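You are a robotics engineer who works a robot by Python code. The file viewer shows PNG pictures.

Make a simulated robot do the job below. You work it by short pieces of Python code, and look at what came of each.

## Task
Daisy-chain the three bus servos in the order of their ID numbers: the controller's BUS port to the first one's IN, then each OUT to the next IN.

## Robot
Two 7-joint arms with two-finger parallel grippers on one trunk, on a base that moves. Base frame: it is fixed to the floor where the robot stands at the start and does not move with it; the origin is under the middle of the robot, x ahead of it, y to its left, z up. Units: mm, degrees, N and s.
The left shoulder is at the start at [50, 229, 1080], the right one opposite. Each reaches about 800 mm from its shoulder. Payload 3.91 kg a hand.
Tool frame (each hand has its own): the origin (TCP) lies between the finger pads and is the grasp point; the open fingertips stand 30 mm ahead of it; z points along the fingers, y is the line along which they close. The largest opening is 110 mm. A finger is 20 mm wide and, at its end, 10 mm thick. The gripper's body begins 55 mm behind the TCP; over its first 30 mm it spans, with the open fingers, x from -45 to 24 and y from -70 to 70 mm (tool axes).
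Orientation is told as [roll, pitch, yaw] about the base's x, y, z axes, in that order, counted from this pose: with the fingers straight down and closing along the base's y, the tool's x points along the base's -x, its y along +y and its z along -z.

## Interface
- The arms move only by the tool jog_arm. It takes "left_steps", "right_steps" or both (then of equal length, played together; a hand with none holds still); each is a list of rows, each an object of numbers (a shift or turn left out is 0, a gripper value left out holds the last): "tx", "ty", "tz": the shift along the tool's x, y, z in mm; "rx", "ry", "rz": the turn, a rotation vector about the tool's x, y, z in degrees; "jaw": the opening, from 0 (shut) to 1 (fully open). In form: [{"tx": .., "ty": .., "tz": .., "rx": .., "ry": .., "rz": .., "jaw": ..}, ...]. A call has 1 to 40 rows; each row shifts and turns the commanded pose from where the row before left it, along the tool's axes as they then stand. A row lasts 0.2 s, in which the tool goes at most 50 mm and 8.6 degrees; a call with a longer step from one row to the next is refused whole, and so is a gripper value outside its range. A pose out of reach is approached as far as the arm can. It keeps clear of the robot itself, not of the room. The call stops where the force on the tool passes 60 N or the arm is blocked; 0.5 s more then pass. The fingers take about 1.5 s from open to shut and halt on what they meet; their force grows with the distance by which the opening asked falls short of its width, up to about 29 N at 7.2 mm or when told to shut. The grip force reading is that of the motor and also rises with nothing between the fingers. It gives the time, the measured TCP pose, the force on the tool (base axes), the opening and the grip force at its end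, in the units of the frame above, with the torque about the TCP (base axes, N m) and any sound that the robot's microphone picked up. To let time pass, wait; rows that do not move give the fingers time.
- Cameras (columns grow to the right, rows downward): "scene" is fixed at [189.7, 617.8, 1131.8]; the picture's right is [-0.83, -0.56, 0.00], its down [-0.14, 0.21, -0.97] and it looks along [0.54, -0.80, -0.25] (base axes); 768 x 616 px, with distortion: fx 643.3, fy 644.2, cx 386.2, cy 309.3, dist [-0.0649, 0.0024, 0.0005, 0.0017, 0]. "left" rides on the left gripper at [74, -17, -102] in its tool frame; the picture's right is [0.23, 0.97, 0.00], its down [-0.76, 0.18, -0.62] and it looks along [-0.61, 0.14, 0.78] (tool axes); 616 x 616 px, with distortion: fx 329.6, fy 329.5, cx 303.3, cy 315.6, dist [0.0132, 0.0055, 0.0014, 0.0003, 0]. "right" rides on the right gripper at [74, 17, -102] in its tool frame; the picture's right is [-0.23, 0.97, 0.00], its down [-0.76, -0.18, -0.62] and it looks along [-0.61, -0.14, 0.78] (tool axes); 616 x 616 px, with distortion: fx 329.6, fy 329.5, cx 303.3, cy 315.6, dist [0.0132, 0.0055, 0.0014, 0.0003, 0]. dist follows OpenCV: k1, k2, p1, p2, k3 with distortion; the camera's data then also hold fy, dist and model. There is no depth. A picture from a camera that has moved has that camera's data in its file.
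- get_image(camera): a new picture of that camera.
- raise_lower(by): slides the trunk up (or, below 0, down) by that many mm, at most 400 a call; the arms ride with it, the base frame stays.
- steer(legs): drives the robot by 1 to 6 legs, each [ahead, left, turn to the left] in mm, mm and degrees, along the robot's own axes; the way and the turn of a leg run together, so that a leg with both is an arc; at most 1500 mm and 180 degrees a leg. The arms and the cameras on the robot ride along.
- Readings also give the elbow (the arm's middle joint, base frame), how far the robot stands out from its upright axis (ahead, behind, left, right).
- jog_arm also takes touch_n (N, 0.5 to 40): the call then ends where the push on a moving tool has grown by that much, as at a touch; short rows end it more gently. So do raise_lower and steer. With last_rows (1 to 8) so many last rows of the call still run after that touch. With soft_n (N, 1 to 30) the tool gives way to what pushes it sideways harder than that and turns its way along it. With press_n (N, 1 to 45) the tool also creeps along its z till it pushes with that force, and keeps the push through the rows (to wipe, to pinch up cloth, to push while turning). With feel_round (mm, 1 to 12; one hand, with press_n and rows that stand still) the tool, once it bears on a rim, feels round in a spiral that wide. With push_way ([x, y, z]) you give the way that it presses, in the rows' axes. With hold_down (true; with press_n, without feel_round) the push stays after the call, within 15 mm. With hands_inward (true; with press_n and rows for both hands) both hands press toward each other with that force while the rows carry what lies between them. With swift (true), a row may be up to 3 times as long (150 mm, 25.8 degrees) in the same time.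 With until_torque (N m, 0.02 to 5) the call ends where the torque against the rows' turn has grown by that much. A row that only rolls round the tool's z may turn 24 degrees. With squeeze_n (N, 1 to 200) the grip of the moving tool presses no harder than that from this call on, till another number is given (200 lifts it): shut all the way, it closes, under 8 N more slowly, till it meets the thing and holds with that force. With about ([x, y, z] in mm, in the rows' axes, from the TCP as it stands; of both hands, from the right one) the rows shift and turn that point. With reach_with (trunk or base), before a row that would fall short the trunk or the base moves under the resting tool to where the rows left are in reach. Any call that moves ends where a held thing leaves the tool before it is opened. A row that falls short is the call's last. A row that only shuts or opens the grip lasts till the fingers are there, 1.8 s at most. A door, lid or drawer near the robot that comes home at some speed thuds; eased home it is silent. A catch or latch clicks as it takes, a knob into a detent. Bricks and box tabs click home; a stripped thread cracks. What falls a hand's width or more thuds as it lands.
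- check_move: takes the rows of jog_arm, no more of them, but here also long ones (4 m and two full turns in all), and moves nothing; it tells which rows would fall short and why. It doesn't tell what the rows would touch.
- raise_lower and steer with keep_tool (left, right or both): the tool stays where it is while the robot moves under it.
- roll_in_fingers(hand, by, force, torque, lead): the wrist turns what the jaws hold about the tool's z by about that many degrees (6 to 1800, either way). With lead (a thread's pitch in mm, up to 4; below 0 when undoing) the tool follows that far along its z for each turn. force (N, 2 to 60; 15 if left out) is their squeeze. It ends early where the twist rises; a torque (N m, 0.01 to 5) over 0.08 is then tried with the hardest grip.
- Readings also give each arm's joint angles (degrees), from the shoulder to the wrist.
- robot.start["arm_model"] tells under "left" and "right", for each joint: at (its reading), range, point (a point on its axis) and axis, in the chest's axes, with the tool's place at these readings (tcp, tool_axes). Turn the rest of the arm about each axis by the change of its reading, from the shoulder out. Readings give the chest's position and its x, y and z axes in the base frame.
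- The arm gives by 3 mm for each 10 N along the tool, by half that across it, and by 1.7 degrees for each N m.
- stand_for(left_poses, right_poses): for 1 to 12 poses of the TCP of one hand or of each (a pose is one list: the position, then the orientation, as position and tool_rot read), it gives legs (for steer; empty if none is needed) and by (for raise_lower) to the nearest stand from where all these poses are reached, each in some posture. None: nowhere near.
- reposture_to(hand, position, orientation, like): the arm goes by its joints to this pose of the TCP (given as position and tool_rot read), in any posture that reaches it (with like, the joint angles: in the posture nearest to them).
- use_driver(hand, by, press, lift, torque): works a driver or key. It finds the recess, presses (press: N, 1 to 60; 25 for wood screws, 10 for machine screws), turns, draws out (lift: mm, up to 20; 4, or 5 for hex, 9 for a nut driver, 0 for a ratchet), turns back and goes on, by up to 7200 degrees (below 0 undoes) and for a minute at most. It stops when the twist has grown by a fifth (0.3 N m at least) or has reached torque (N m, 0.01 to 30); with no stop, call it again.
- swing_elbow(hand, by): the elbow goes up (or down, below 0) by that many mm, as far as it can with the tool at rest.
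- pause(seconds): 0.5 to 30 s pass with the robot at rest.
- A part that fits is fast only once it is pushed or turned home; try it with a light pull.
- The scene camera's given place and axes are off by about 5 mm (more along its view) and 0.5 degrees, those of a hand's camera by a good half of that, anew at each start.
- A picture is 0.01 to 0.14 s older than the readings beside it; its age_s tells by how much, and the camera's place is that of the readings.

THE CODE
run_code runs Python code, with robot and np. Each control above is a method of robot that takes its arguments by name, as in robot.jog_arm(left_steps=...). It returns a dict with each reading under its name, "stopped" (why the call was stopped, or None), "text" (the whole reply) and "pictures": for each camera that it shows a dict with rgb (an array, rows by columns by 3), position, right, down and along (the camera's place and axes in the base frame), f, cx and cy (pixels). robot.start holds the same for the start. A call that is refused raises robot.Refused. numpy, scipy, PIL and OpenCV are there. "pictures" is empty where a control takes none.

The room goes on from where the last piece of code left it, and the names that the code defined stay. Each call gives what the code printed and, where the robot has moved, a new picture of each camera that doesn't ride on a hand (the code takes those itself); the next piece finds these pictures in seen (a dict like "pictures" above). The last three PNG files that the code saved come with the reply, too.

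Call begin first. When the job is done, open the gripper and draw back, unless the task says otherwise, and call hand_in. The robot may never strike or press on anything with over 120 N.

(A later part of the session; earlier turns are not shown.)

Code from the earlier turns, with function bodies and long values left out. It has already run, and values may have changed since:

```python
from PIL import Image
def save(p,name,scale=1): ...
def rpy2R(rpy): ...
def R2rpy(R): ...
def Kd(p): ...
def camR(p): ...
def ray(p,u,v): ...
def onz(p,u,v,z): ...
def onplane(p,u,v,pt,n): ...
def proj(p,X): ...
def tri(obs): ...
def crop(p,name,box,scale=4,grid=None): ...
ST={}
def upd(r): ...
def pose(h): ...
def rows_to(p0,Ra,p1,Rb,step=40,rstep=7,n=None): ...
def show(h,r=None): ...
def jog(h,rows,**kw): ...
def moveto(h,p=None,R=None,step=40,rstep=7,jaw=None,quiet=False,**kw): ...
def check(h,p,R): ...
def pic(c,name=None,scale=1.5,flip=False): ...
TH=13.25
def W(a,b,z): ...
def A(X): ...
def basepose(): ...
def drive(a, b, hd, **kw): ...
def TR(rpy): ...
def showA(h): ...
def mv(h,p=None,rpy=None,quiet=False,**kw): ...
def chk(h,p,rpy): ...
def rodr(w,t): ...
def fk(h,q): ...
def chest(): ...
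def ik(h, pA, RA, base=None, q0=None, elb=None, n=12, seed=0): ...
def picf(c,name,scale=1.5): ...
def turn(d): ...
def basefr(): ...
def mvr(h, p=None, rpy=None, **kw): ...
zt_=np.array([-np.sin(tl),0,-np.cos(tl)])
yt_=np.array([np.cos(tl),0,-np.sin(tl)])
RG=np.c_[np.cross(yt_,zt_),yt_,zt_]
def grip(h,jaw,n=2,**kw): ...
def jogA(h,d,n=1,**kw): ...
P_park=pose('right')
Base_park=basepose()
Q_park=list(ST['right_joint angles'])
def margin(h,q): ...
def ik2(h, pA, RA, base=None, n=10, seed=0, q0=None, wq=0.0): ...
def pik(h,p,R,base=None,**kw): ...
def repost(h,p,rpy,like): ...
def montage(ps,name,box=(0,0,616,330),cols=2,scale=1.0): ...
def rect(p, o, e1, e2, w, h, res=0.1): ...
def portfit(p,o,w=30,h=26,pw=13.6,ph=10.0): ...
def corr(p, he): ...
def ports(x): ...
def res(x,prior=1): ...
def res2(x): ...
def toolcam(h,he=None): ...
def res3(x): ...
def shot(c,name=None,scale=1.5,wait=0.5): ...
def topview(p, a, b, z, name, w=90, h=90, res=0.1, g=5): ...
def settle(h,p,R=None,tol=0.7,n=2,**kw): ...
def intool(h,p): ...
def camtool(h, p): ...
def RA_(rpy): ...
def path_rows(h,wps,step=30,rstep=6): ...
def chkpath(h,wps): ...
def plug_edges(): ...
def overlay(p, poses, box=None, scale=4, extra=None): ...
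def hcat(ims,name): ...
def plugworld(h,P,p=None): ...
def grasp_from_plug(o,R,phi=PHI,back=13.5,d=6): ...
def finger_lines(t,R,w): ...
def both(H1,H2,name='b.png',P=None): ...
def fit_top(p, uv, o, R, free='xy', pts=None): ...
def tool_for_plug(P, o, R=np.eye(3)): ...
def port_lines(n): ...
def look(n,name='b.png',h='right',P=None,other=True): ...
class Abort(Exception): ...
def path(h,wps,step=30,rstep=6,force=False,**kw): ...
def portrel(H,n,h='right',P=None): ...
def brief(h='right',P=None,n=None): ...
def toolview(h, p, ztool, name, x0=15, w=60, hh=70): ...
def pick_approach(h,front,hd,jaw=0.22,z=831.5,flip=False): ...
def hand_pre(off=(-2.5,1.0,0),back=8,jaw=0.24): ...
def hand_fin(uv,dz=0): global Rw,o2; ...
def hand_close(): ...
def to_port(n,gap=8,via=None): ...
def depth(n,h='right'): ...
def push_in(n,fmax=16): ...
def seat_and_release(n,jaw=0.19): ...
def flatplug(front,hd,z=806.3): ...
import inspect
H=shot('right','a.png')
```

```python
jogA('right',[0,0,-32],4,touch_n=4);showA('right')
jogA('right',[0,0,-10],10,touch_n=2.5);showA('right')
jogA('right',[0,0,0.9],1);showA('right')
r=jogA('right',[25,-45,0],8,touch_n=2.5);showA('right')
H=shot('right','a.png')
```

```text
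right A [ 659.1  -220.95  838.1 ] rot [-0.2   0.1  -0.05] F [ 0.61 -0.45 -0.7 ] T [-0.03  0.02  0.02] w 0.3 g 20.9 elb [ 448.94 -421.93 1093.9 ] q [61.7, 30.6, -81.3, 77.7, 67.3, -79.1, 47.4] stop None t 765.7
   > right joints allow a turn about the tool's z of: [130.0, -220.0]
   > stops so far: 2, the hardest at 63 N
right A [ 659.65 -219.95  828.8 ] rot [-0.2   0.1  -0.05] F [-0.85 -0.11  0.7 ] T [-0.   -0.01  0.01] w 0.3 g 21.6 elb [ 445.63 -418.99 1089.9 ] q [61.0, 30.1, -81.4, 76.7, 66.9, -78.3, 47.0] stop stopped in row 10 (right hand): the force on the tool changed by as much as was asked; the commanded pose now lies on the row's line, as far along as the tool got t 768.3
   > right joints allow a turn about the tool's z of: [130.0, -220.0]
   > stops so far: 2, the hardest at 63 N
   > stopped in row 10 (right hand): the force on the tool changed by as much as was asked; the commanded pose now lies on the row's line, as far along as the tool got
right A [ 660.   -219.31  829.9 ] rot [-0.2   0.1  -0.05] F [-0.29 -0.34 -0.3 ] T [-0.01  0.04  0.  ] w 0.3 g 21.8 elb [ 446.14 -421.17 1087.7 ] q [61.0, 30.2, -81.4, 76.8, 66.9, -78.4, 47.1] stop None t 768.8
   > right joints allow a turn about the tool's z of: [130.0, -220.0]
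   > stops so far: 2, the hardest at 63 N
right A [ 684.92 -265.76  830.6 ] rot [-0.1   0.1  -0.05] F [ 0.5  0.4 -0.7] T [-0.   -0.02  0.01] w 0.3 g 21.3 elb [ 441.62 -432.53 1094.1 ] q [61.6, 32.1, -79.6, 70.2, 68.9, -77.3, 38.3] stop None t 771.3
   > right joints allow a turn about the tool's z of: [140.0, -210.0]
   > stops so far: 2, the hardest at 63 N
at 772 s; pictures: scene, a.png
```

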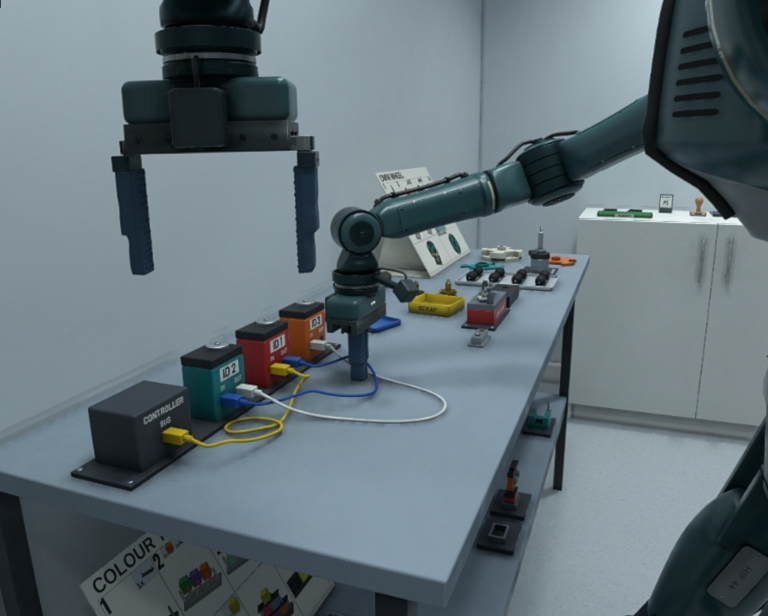

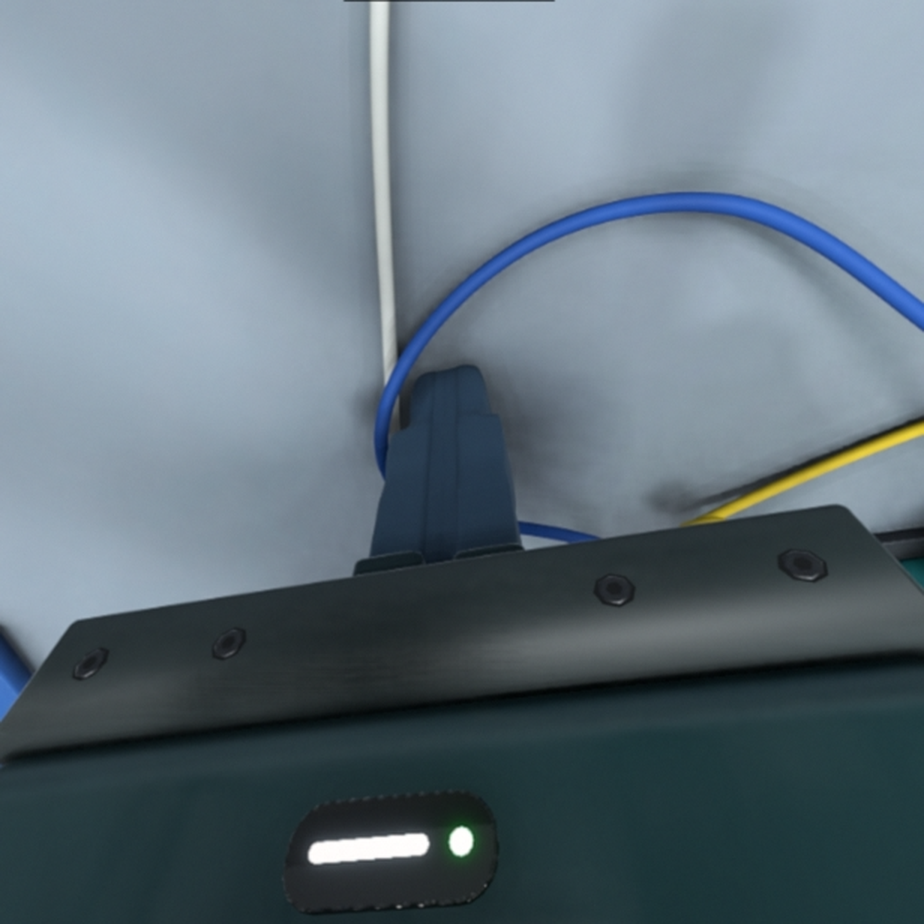

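```python
r=jogA('right',[30,-22,0],8,touch_n=2.0);showA('right')
H=shot('right','a.png')
S=shot('scene',wait=0);crop(S,(180,290,480,460),3,'b.png') if False else Image.fromarray(S['rgb']).crop((180,290,480,460)).resize((1200,680),Image.BICUBIC).save('b.png')
```

```text
right A [ 714.58 -286.41  831.5 ] rot [-0.2   0.    0.05] F [-1.28  1.12  0.1 ] T [ 0.02 -0.01  0.01] w 0.3 g 21.2 elb [ 455.39 -414.2  1098.4 ] q [63.0, 29.1, -78.3, 59.3, 70.5, -76.6, 30.1] stop None t 773.8
   > right joints allow a turn about the tool's z of: [150.0, -200.0]
   > stops so far: 2, the hardest at 63 N
at 774 s; pictures: scene, a.png, b.png
```

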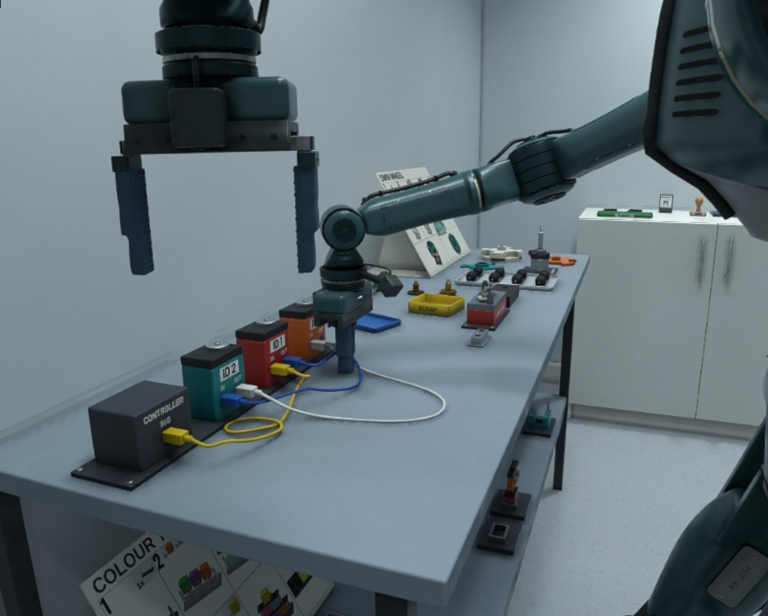

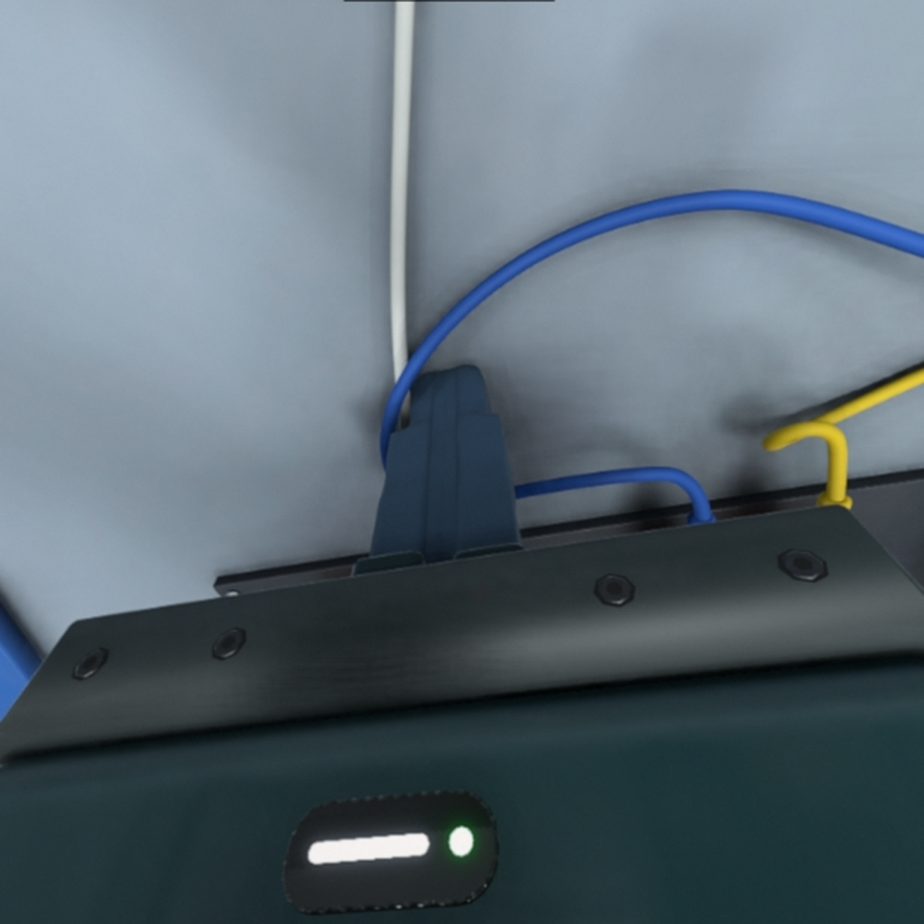

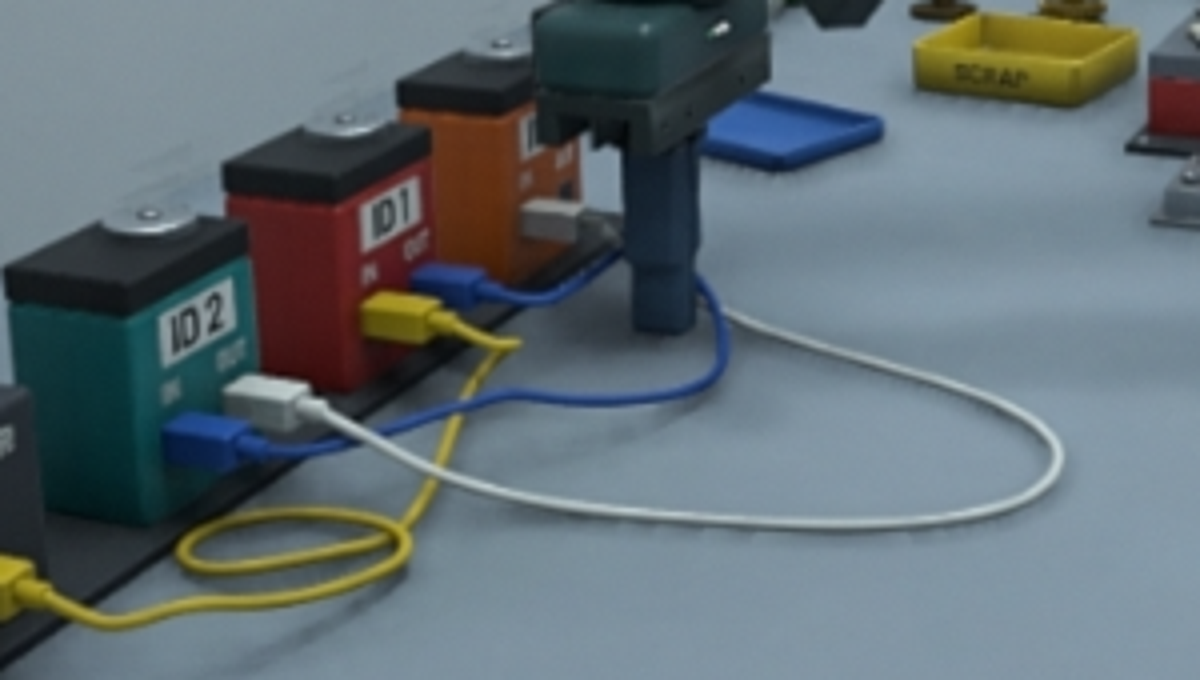

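```python
jogA('right',[0,3,20],4,touch_n=3);jogA('right',[0,0,60],6,touch_n=3);showA('right')
path('right',[((600,-215,920),None)],step=30)
H=shot('right','a.png')
S=shot('scene',wait=0)
def sc(S,name='b.png',box=(160,290,480,470),s=3.75): Image.fromarray(S['rgb']).crop(box).resize((int((box[2]-box[0])*s),int((box[3]-box[1])*s)),Image.BICUBIC).save(name)
sc(S)
```

```text
right A [ 715.11 -282.42  912.1 ] rot [0.   0.   0.05] F [ 0.35  1.05 -1.  ] T [ 0.01  0.06 -0.02] w 0.3 g 21.3 elb [ 456.42 -434.68 1130.6 ] q [69.4, 33.1, -76.7, 68.5, 73.3, -85.4, 34.0] stop None t 778.4
   > right joints allow a turn about the tool's z of: [140.0, -200.0]
   > stops so far: 2, the hardest at 63 N
3 rows: every row is in reach
right A [ 599.11 -216.58  918.4 ] rot [-0.2  -0.1  -0.05] F [0.6  0.37 0.2 ] T [-0.02 -0.01 -0.02] w 0.3 g 21.3 elb [ 432.33 -462.4  1117.9 ] q [65.1, 39.7, -78.3, 101.2, 70.2, -89.2, 59.7] stop None t 779.9
   > right joints allow a turn about the tool's z of: [130.0, -230.0]
   > stops so far: 2, the hardest at 63 N
at 780 s; pictures: scene, a.png, b.png
```

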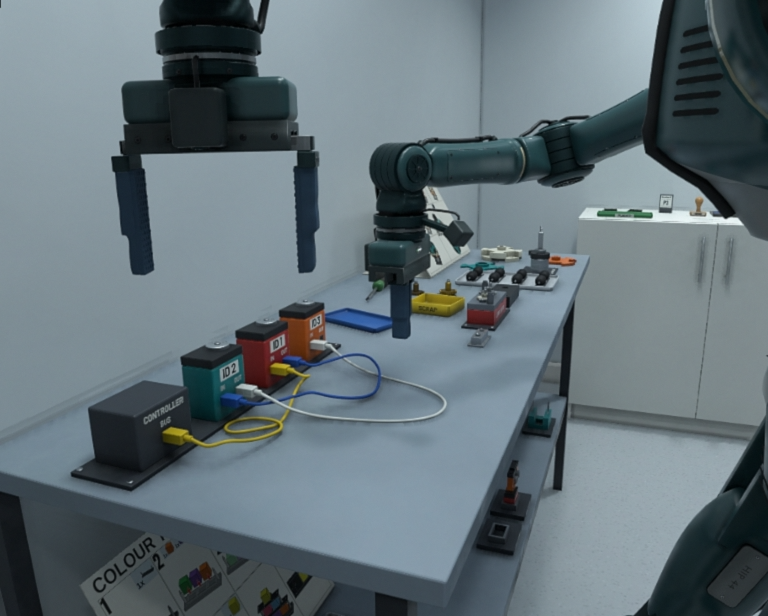

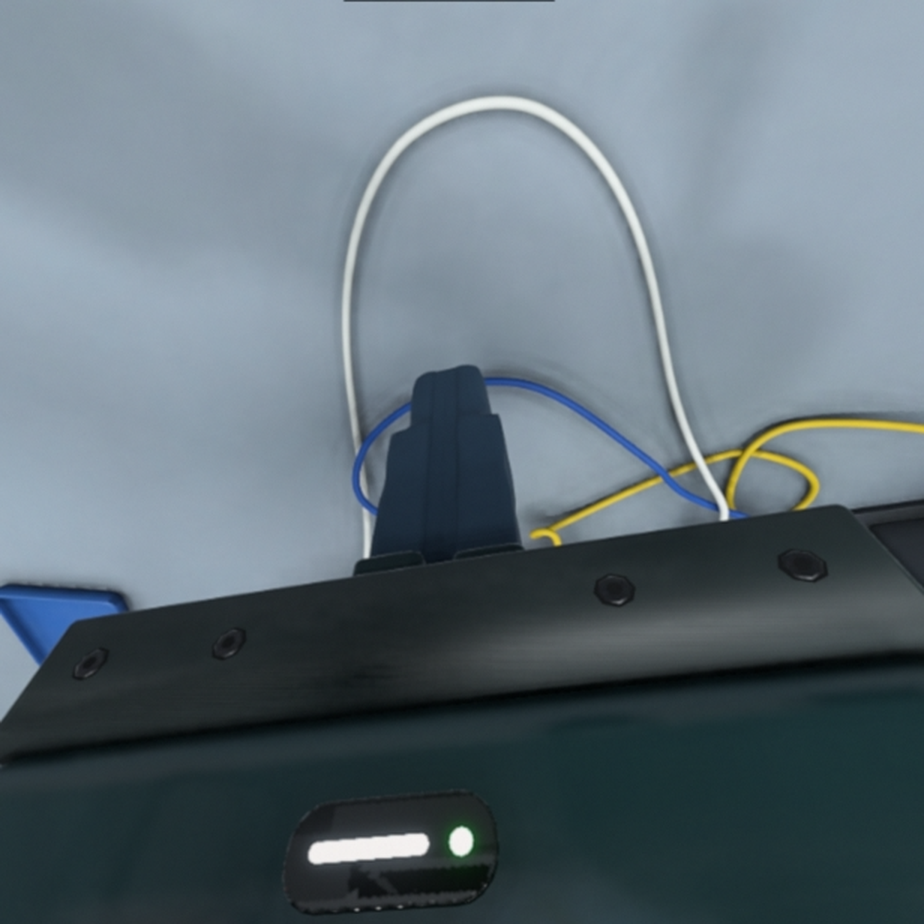

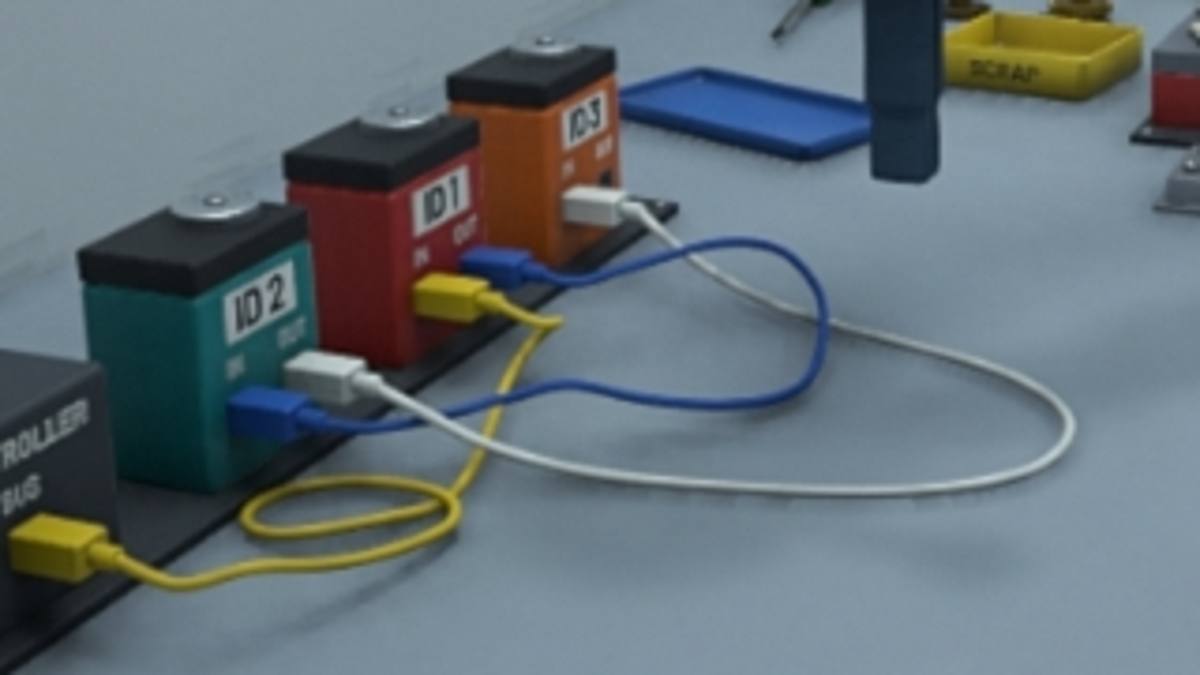

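```python
path('right',[((572,-205,900),None),((572,-205,840),None)],step=20,touch_n=4)
jogA('right',[0,0,-13],13,touch_n=2.5);showA('right')
jogA('right',[0,0,0.9],1)
r=jogA('right',[30,-90,0],12,touch_n=2.5);showA('right')
if not r['stopped']: r=jogA('right',[60,-70,0],12,touch_n=2.5);showA('right')
H=shot('right','a.png');sc(shot('scene',wait=0))
```

```text
3 rows: every row is in reach
right A [ 572.6  -204.79  841.9 ] rot [-0.3   0.   -0.05] F [ 0.27 -0.17 -0.2 ] T [-0.02 -0.01  0.04] w 0.3 g 20.7 elb [ 419.52 -459.18 1082.8 ] q [58.0, 37.9, -83.7, 99.9, 62.7, -81.2, 62.7] stop None t 784.6
   > right joints allow a turn about the tool's z of: [160.0, -240.0]
   > stops so far: 2, the hardest at 63 N
right A [ 572.44 -203.73  829.5 ] rot [-0.3   0.   -0.05] F [-1.29  0.2   0.5 ] T [-0.03  0.04  0.  ] w 0.3 g 21.3 elb [ 418.52 -456.48 1083.8 ] q [57.0, 37.6, -84.0, 98.7, 61.9, -80.0, 62.2] stop stopped in row 13 (right hand): the force on the tool changed by as much as was asked; the commanded pose now lies on the row's line, as far along as the tool got t 787.9
   > right joints allow a turn about the tool's z of: [160.0, -240.0]
   > stops so far: 2, the hardest at 63 N
   > stopped in row 13 (right hand): the force on the tool changed by as much as was asked; the commanded pose now lies on the row's line, as far along as the tool got
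right A [ 602.75 -294.49  830.8 ] rot [-0.2   0.   -0.05] F [0.08 1.21 0.3 ] T [-0.05 -0.04 -0.01] w 0.3 g 20.8 elb [ 397.97 -493.14 1102.1 ] q [57.0, 47.0, -80.9, 93.4, 66.5, -76.3, 47.5] stop None t 792.7
   > right joints allow a turn about the tool's z of: [130.0, -220.0]
   > stops so far: 2, the hardest at 63 N
right A [ 663.36 -363.01  829.8 ] rot [-0.2   0.   -0.05] F [-0.22 -0.05  0.2 ] T [-0.02 -0.01 -0.03] w 0.3 g 21.1 elb [ 404.85 -490.96 1107.4 ] q [59.9, 45.4, -79.4, 74.7, 72.4, -74.0, 29.8] stop None t 796.9
   > right joints allow a turn about the tool's z of: [140.0, -200.0]
   > stops so far: 2, the hardest at 63 N
at 798 s; pictures: scene, a.png, b.png
```

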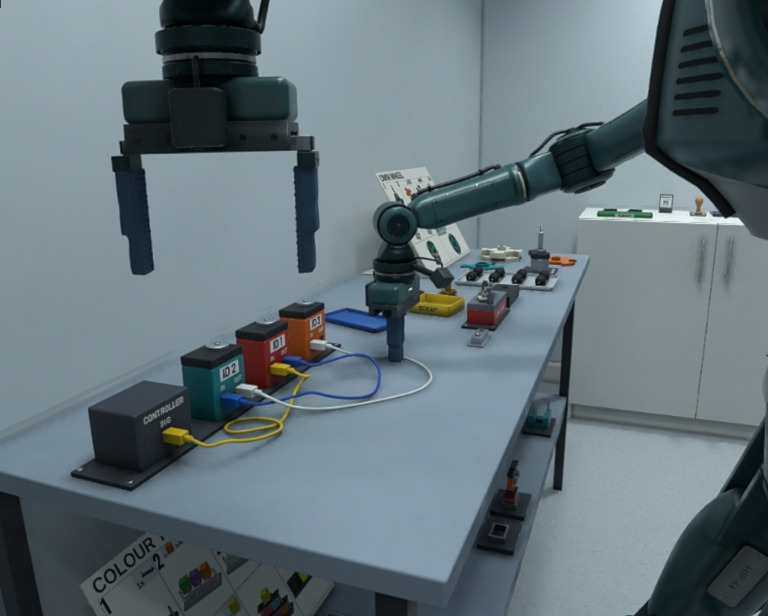

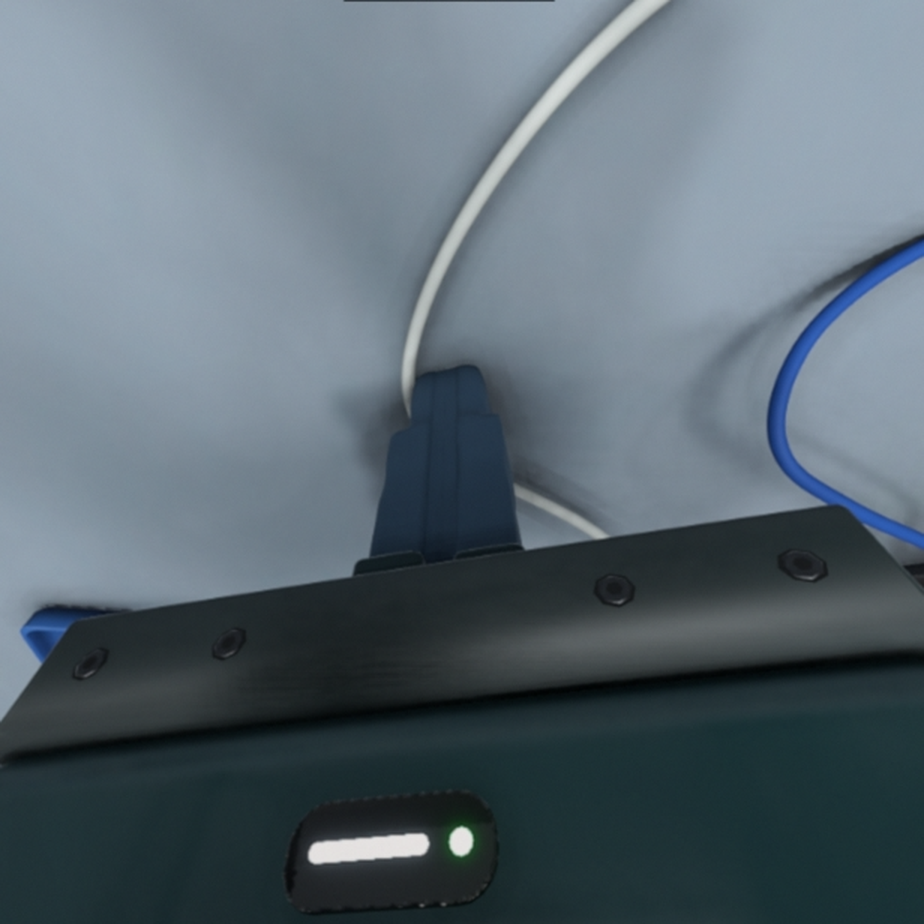

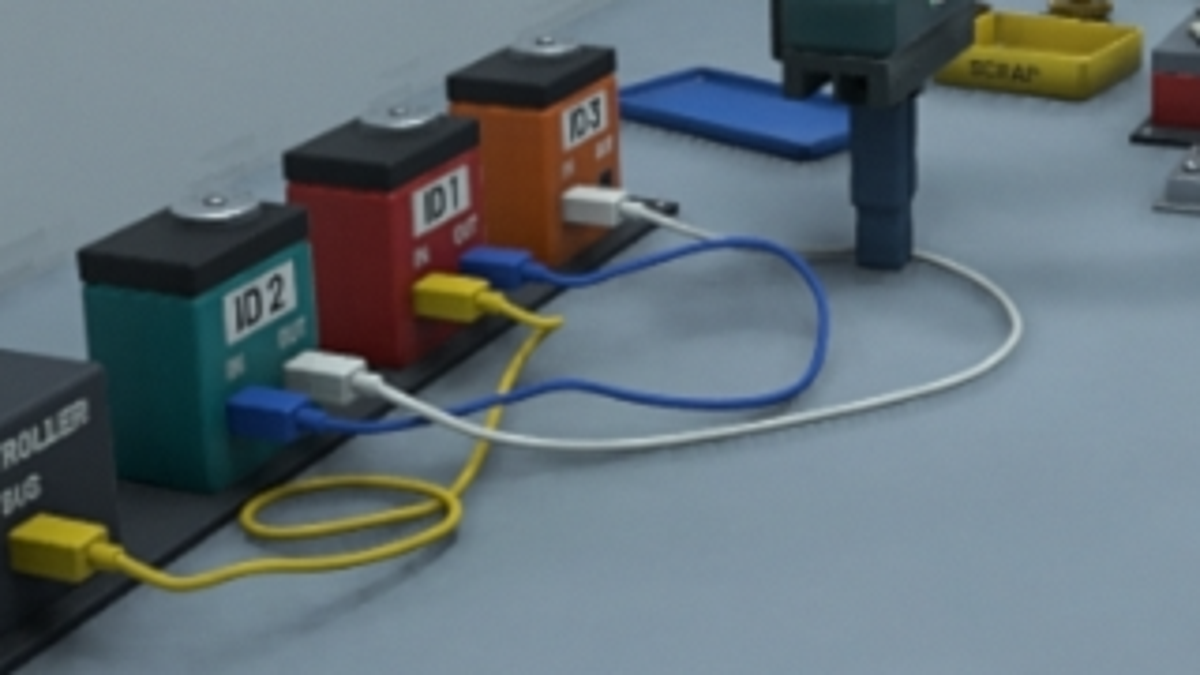

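```python
r=jogA('right',[55,-45,0],12,touch_n=2.0);showA('right')
H=shot('right','a.png');sc(shot('scene',wait=0))
```

```text
right A [ 706.95 -400.39  832.1 ] rot [-0.2   0.   -0.05] F [0.23 0.97 1.1 ] T [ 0.03 -0.01  0.  ] w 0.3 g 21.0 elb [ 426.78 -462.84 1108.4 ] q [62.2, 39.4, -77.1, 56.5, 74.8, -74.0, 16.7] stop stopped in row 12 (right hand): the force on the tool changed by as much as was asked; the commanded pose now lies on the row's line, as far along as the tool got t 800.8
   > right joints allow a turn about the tool's z of: [160.0, -190.0]
   > stops so far: 2, the hardest at 63 N
   > stopped in row 12 (right hand): the force on the tool changed by as much as was asked; the commanded pose now lies on the row's line, as far along as the tool got
at 801 s; pictures: scene, a.png, b.png
```

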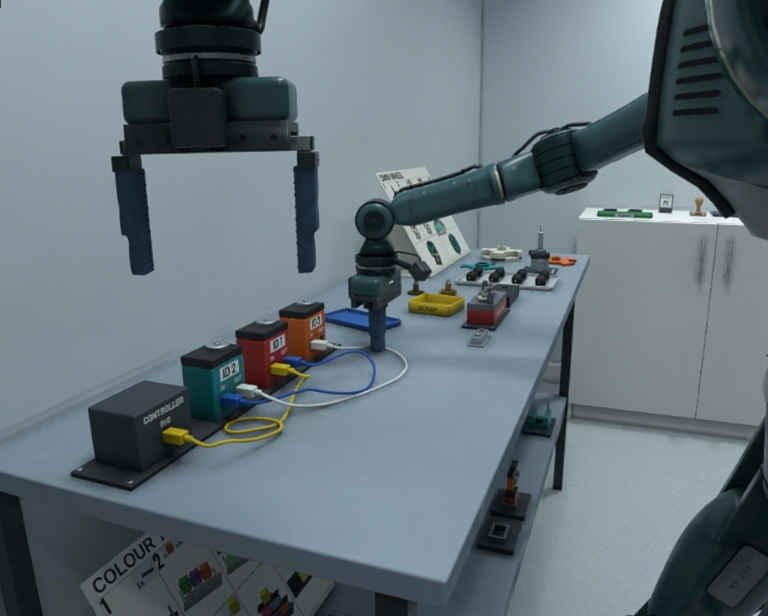

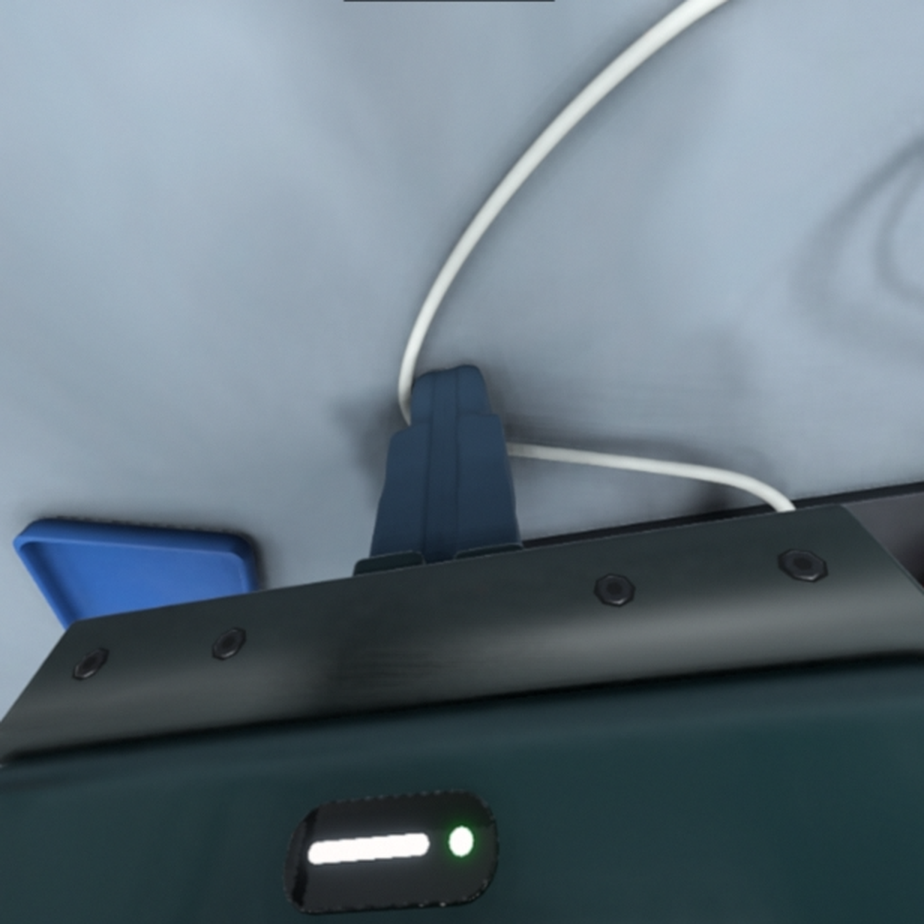

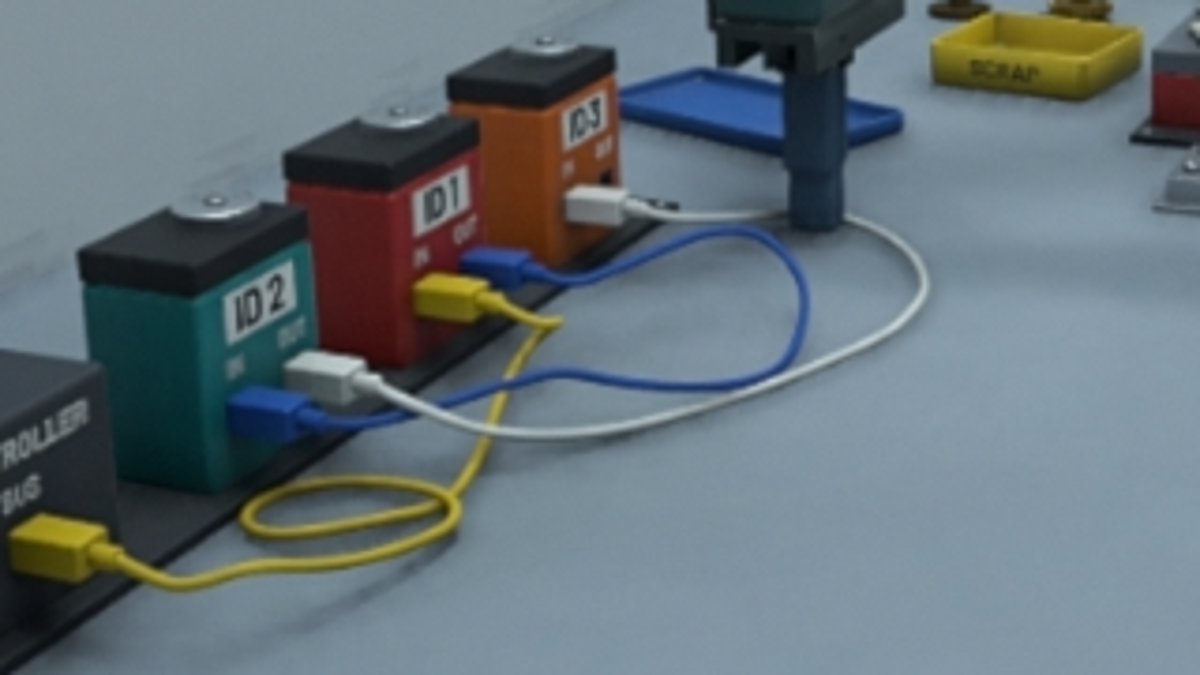

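```python
jogA('right',[0,8,0],3);jogA('right',[-3,4,25],5,touch_n=3);jogA('right',[0,0,60],6,touch_n=3);showA('right')
path('right',[((560,-240,1000),None)],step=30)
upd(robot.pause(seconds=2))
H=shot('right','a.png');sc(shot('scene',wait=0))
```

```text
right A [ 704.43 -388.4   916.4 ] rot [-0.3   0.   -0.05] F [-0.07 -0.29  0.4 ] T [0.01 0.01 0.01] w 0.3 g 20.7 elb [ 422.42 -486.57 1142.2 ] q [68.1, 44.3, -74.1, 68.4, 75.4, -84.6, 22.6] stop None t 806.5
   > right joints allow a turn about the tool's z of: [150.0, -190.0]
   > stops so far: 2, the hardest at 63 N
5 rows: every row is in reach
right A [ 560.61 -239.57  998.9 ] rot [-0.3  -0.1  -0.05] F [-0.07 -0.29 -0.1 ] T [-0.01  0.01  0.05] w 0.3 g 20.7 elb [ 413.52 -498.65 1153.4 ] q [70.4, 47.9, -72.7, 115.0, 79.0, -97.8, 64.3] stop None t 808.7
   > right joints allow a turn about the tool's z of: [110.0, -230.0]
   > stops so far: 2, the hardest at 63 N
at 811 s; pictures: scene, a.png, b.png
```

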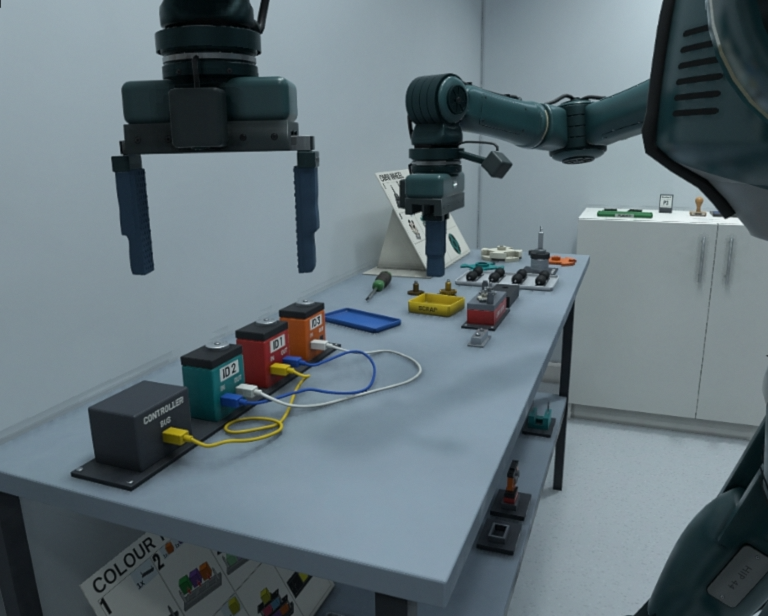

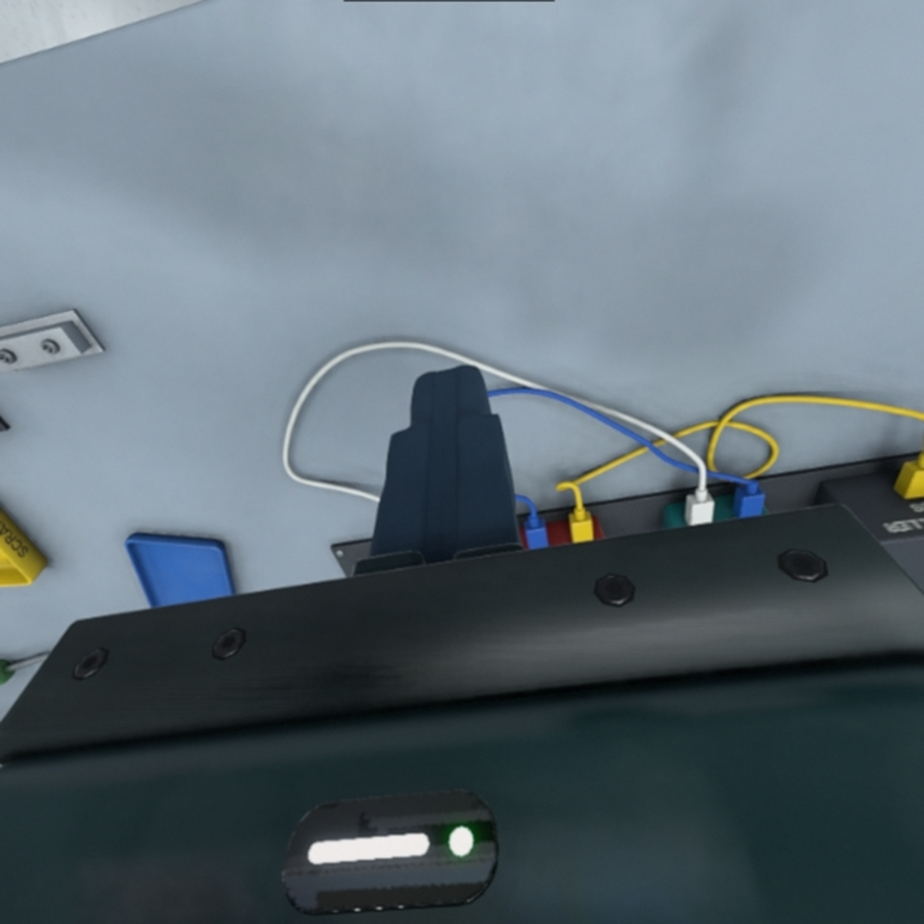

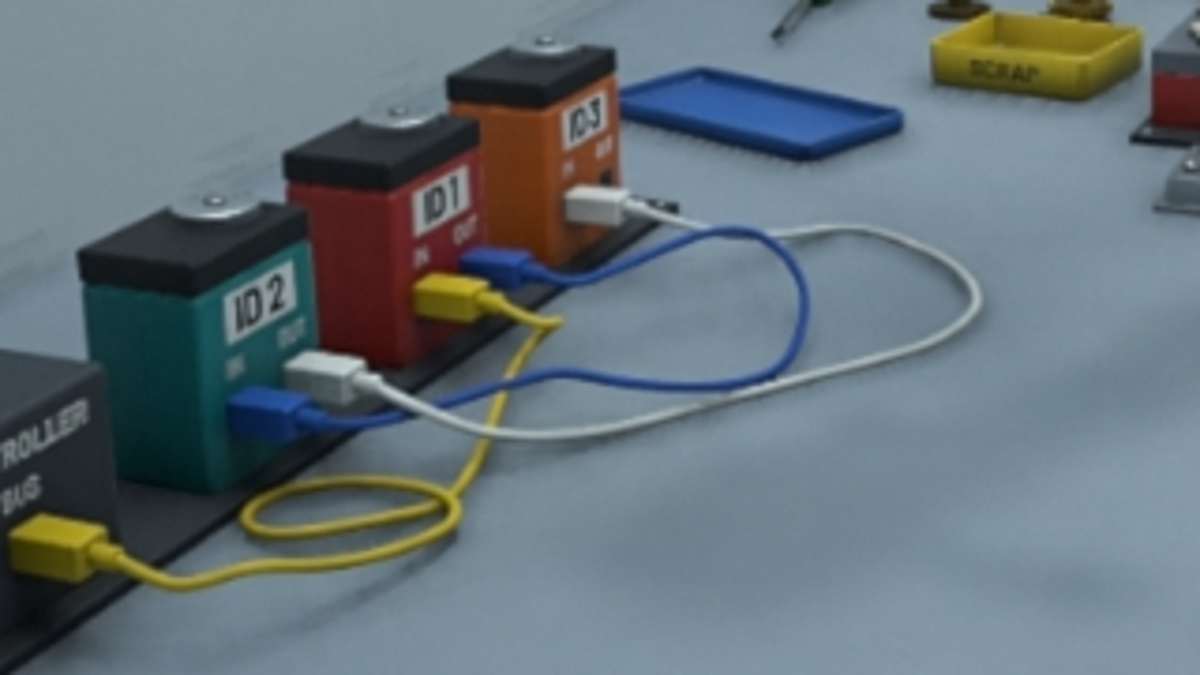

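```python
print(P_park,Q_park,RG,zt_,yt_,sep='\n')
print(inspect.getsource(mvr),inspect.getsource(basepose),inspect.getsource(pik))
print(ST['stands out'],A(ST['chest position']),A(basepose()[0]),basepose()[1]-TH)
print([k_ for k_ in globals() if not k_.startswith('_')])
```

```text
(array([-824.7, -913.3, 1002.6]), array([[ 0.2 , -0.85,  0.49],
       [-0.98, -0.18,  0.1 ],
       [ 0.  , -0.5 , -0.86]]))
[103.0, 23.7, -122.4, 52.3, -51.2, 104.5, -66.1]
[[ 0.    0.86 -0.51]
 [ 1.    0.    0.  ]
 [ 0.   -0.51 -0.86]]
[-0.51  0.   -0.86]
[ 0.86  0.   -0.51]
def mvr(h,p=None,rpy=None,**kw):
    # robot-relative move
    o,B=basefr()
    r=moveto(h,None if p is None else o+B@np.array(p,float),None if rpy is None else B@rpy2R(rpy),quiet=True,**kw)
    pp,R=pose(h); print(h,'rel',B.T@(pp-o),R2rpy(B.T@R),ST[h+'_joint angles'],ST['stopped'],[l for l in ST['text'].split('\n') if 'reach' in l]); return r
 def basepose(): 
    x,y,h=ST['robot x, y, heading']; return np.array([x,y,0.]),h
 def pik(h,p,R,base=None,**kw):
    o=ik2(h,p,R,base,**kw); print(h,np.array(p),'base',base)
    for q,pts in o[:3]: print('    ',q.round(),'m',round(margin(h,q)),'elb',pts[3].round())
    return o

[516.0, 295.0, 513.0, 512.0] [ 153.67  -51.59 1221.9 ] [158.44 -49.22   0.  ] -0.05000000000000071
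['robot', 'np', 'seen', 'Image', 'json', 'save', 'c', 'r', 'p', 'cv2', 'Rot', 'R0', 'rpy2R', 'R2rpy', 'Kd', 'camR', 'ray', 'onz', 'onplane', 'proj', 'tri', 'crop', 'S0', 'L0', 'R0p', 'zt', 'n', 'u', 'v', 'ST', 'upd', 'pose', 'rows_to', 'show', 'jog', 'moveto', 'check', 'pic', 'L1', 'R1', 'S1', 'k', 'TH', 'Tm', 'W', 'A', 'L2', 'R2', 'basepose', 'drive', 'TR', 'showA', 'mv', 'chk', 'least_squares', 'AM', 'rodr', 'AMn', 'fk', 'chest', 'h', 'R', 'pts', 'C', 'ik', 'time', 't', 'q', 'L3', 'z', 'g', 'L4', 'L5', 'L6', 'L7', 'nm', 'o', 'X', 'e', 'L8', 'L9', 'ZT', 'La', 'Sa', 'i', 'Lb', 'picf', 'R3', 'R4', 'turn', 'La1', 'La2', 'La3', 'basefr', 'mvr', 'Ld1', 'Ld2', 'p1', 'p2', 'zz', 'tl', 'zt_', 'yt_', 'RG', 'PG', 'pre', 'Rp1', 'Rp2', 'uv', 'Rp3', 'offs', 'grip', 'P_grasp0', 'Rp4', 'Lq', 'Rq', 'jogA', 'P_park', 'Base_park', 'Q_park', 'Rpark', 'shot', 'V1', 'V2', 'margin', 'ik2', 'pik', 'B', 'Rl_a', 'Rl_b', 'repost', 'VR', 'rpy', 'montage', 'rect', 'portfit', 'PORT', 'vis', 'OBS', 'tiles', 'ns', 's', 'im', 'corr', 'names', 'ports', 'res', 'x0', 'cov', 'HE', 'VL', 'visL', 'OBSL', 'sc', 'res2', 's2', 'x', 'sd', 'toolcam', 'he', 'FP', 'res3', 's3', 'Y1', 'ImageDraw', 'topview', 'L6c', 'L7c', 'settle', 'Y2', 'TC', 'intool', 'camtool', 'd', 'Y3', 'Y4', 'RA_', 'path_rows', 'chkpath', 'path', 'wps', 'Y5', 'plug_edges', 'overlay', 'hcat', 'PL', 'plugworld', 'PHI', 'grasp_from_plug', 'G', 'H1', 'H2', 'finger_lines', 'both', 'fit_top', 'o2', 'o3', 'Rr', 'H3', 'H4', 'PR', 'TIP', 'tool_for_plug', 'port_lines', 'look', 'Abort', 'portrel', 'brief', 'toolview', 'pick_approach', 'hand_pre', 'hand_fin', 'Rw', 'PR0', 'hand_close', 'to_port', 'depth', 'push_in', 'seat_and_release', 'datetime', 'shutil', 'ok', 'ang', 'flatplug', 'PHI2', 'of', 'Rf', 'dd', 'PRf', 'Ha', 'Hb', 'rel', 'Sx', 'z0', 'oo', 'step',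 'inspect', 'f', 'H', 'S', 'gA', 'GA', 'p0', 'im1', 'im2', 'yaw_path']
at 811 s; pictures: none, as the robot has not moved
```

```python
path('right',[((560,-240,1080),None)],step=30)
drive(-150,-49,0)
mvr('left',[370,230,1130],[0,0,90])
bA=A(basepose()[0])
r=repost('right',[bA[0]+430,bA[1]-230,1150],RG,[103,29,-126,68,-51,94,-60])
print(ST['stands out'],A(ST['chest position']))
grip('right',0.6)
```

```text
2 rows: every row is in reach
right A [ 560.02 -240.77 1080.5 ] rot [-0.1   0.    0.05] F [-0.53 -0.49  0.2 ] T [ 0.    0.01 -0.01] w 0.3 g 21.8 elb [ 423.98 -497.83 1200.6 ] q [82.5, 47.8, -71.8, 114.7, 90.6, -103.8, 66.1] stop None t 812.2
   > right joints allow a turn about the tool's z of: [100.0, -230.0]
   > stops so far: 2, the hardest at 63 N
base [-149.96  -55.71    0.  ] 0.34999999999999964 None [516.0, 295.0, 513.0, 512.0] chest [-150.81  -52.33 1223.4 ]
left rel [ 370.14  230.32 1129.4 ] [ 0.2  0.  90. ] [129.7, 56.0, -116.8, 121.0, -68.1, 85.7, -30.9] None []
right A [ 279.38 -286.46 1151.  ] rot [-30.5    0.1  -89.95] F [-0.44 -0.1  -0.3 ] T [ 0.03  0.01 -0.01] w 0.3 g 21.3 elb [ 129.11 -457.37 1336.  ] q [118.4, 37.9, -117.5, 82.5, -47.4, 108.2, -49.5] stop None t 820.9
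   > stops so far: 2, the hardest at 63 N
[585.0, 295.0, 543.0, 479.0] [-151.76  -52.   1221.3 ]
right A [ 279.28 -286.44 1150.9 ] rot [-30.5    0.1  -89.95] F [ 0.25 -0.26 -0.1 ] T [ 0.    0.   -0.02] w 65.4 g 0.0 elb [ 129.11 -457.37 1336.  ] q [118.4, 37.9, -117.5, 82.5, -47.4, 108.2, -49.5] stop None t 822.5
   > right joints allow a turn about the tool's z of: [230.0, -120.0]
   > stops so far: 2, the hardest at 63 N
at 823 s; pictures: scene
```

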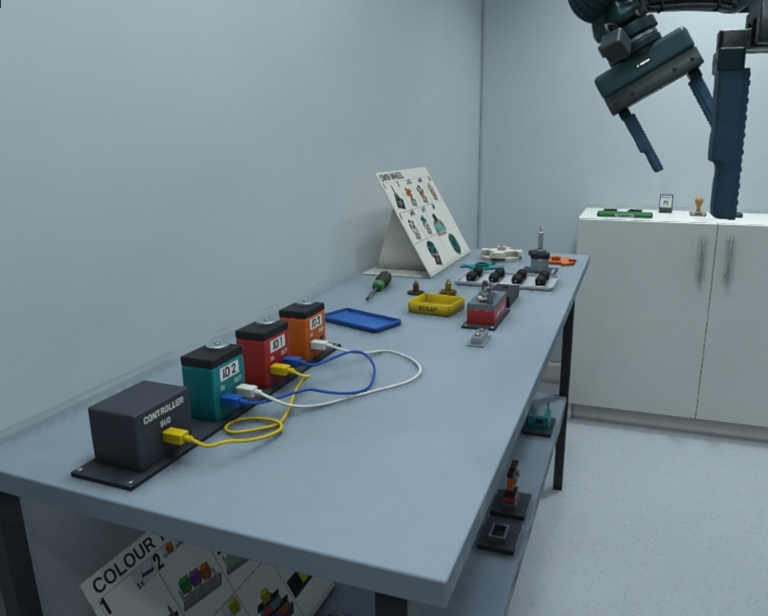

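```python
drive(-150,-300,0)
turn(-90)
drive(-200,-900,-90)
turn(-90)
print(Base_park)
H=shot('right','a.png');Hl=shot('left','b.png',wait=0)
showA('right');showA('left')
```

```text
base [-152.72 -296.9     0.  ] 0.05000000000000071 None [585.0, 295.0, 543.0, 479.0] chest [-151.8  -298.25 1222.1 ]
[-81.8, -322.6, -76.0] None [585.0, 295.0, 543.0, 479.0]
base [-195.57 -898.6     0.  ] -89.85 None [585.0, 295.0, 544.0, 478.0] chest [-197.21 -893.79 1222.1 ]
[12.4, -916.5, -165.8] None [585.0, 295.0, 543.0, 478.0]
(array([ -260.6, -1028. ,     0. ]), -166.3)
right A [-630.72 -668.12 1150.  ] rot [-30.6    0.1   90.85] F [-0.38 -0.32  0.  ] T [-0.01 -0.02 -0.02] w 65.4 g 0.0 elb [-484.92 -493.49 1338.9 ] q [118.3, 37.8, -117.5, 82.4, -47.4, 108.2, -49.6] stop None t 838.3
   > stops so far: 2, the hardest at 63 N
left A [ -563.7  -1129.98  1127.8 ] rot [  0.3   -0.3  -88.95] F [-0.03  0.31 -0.1 ] T [ 0.03 -0.01 -0.02] w 110.0 g 0.0 elb [ -389.16 -1369.56  1337.3 ] q [131.0, 55.6, -118.4, 120.9, -67.5, 85.0, -31.1] stop None t 838.3
   > stops so far: 2, the hardest at 63 N
at 838 s; pictures: scene, a.png, b.png
```

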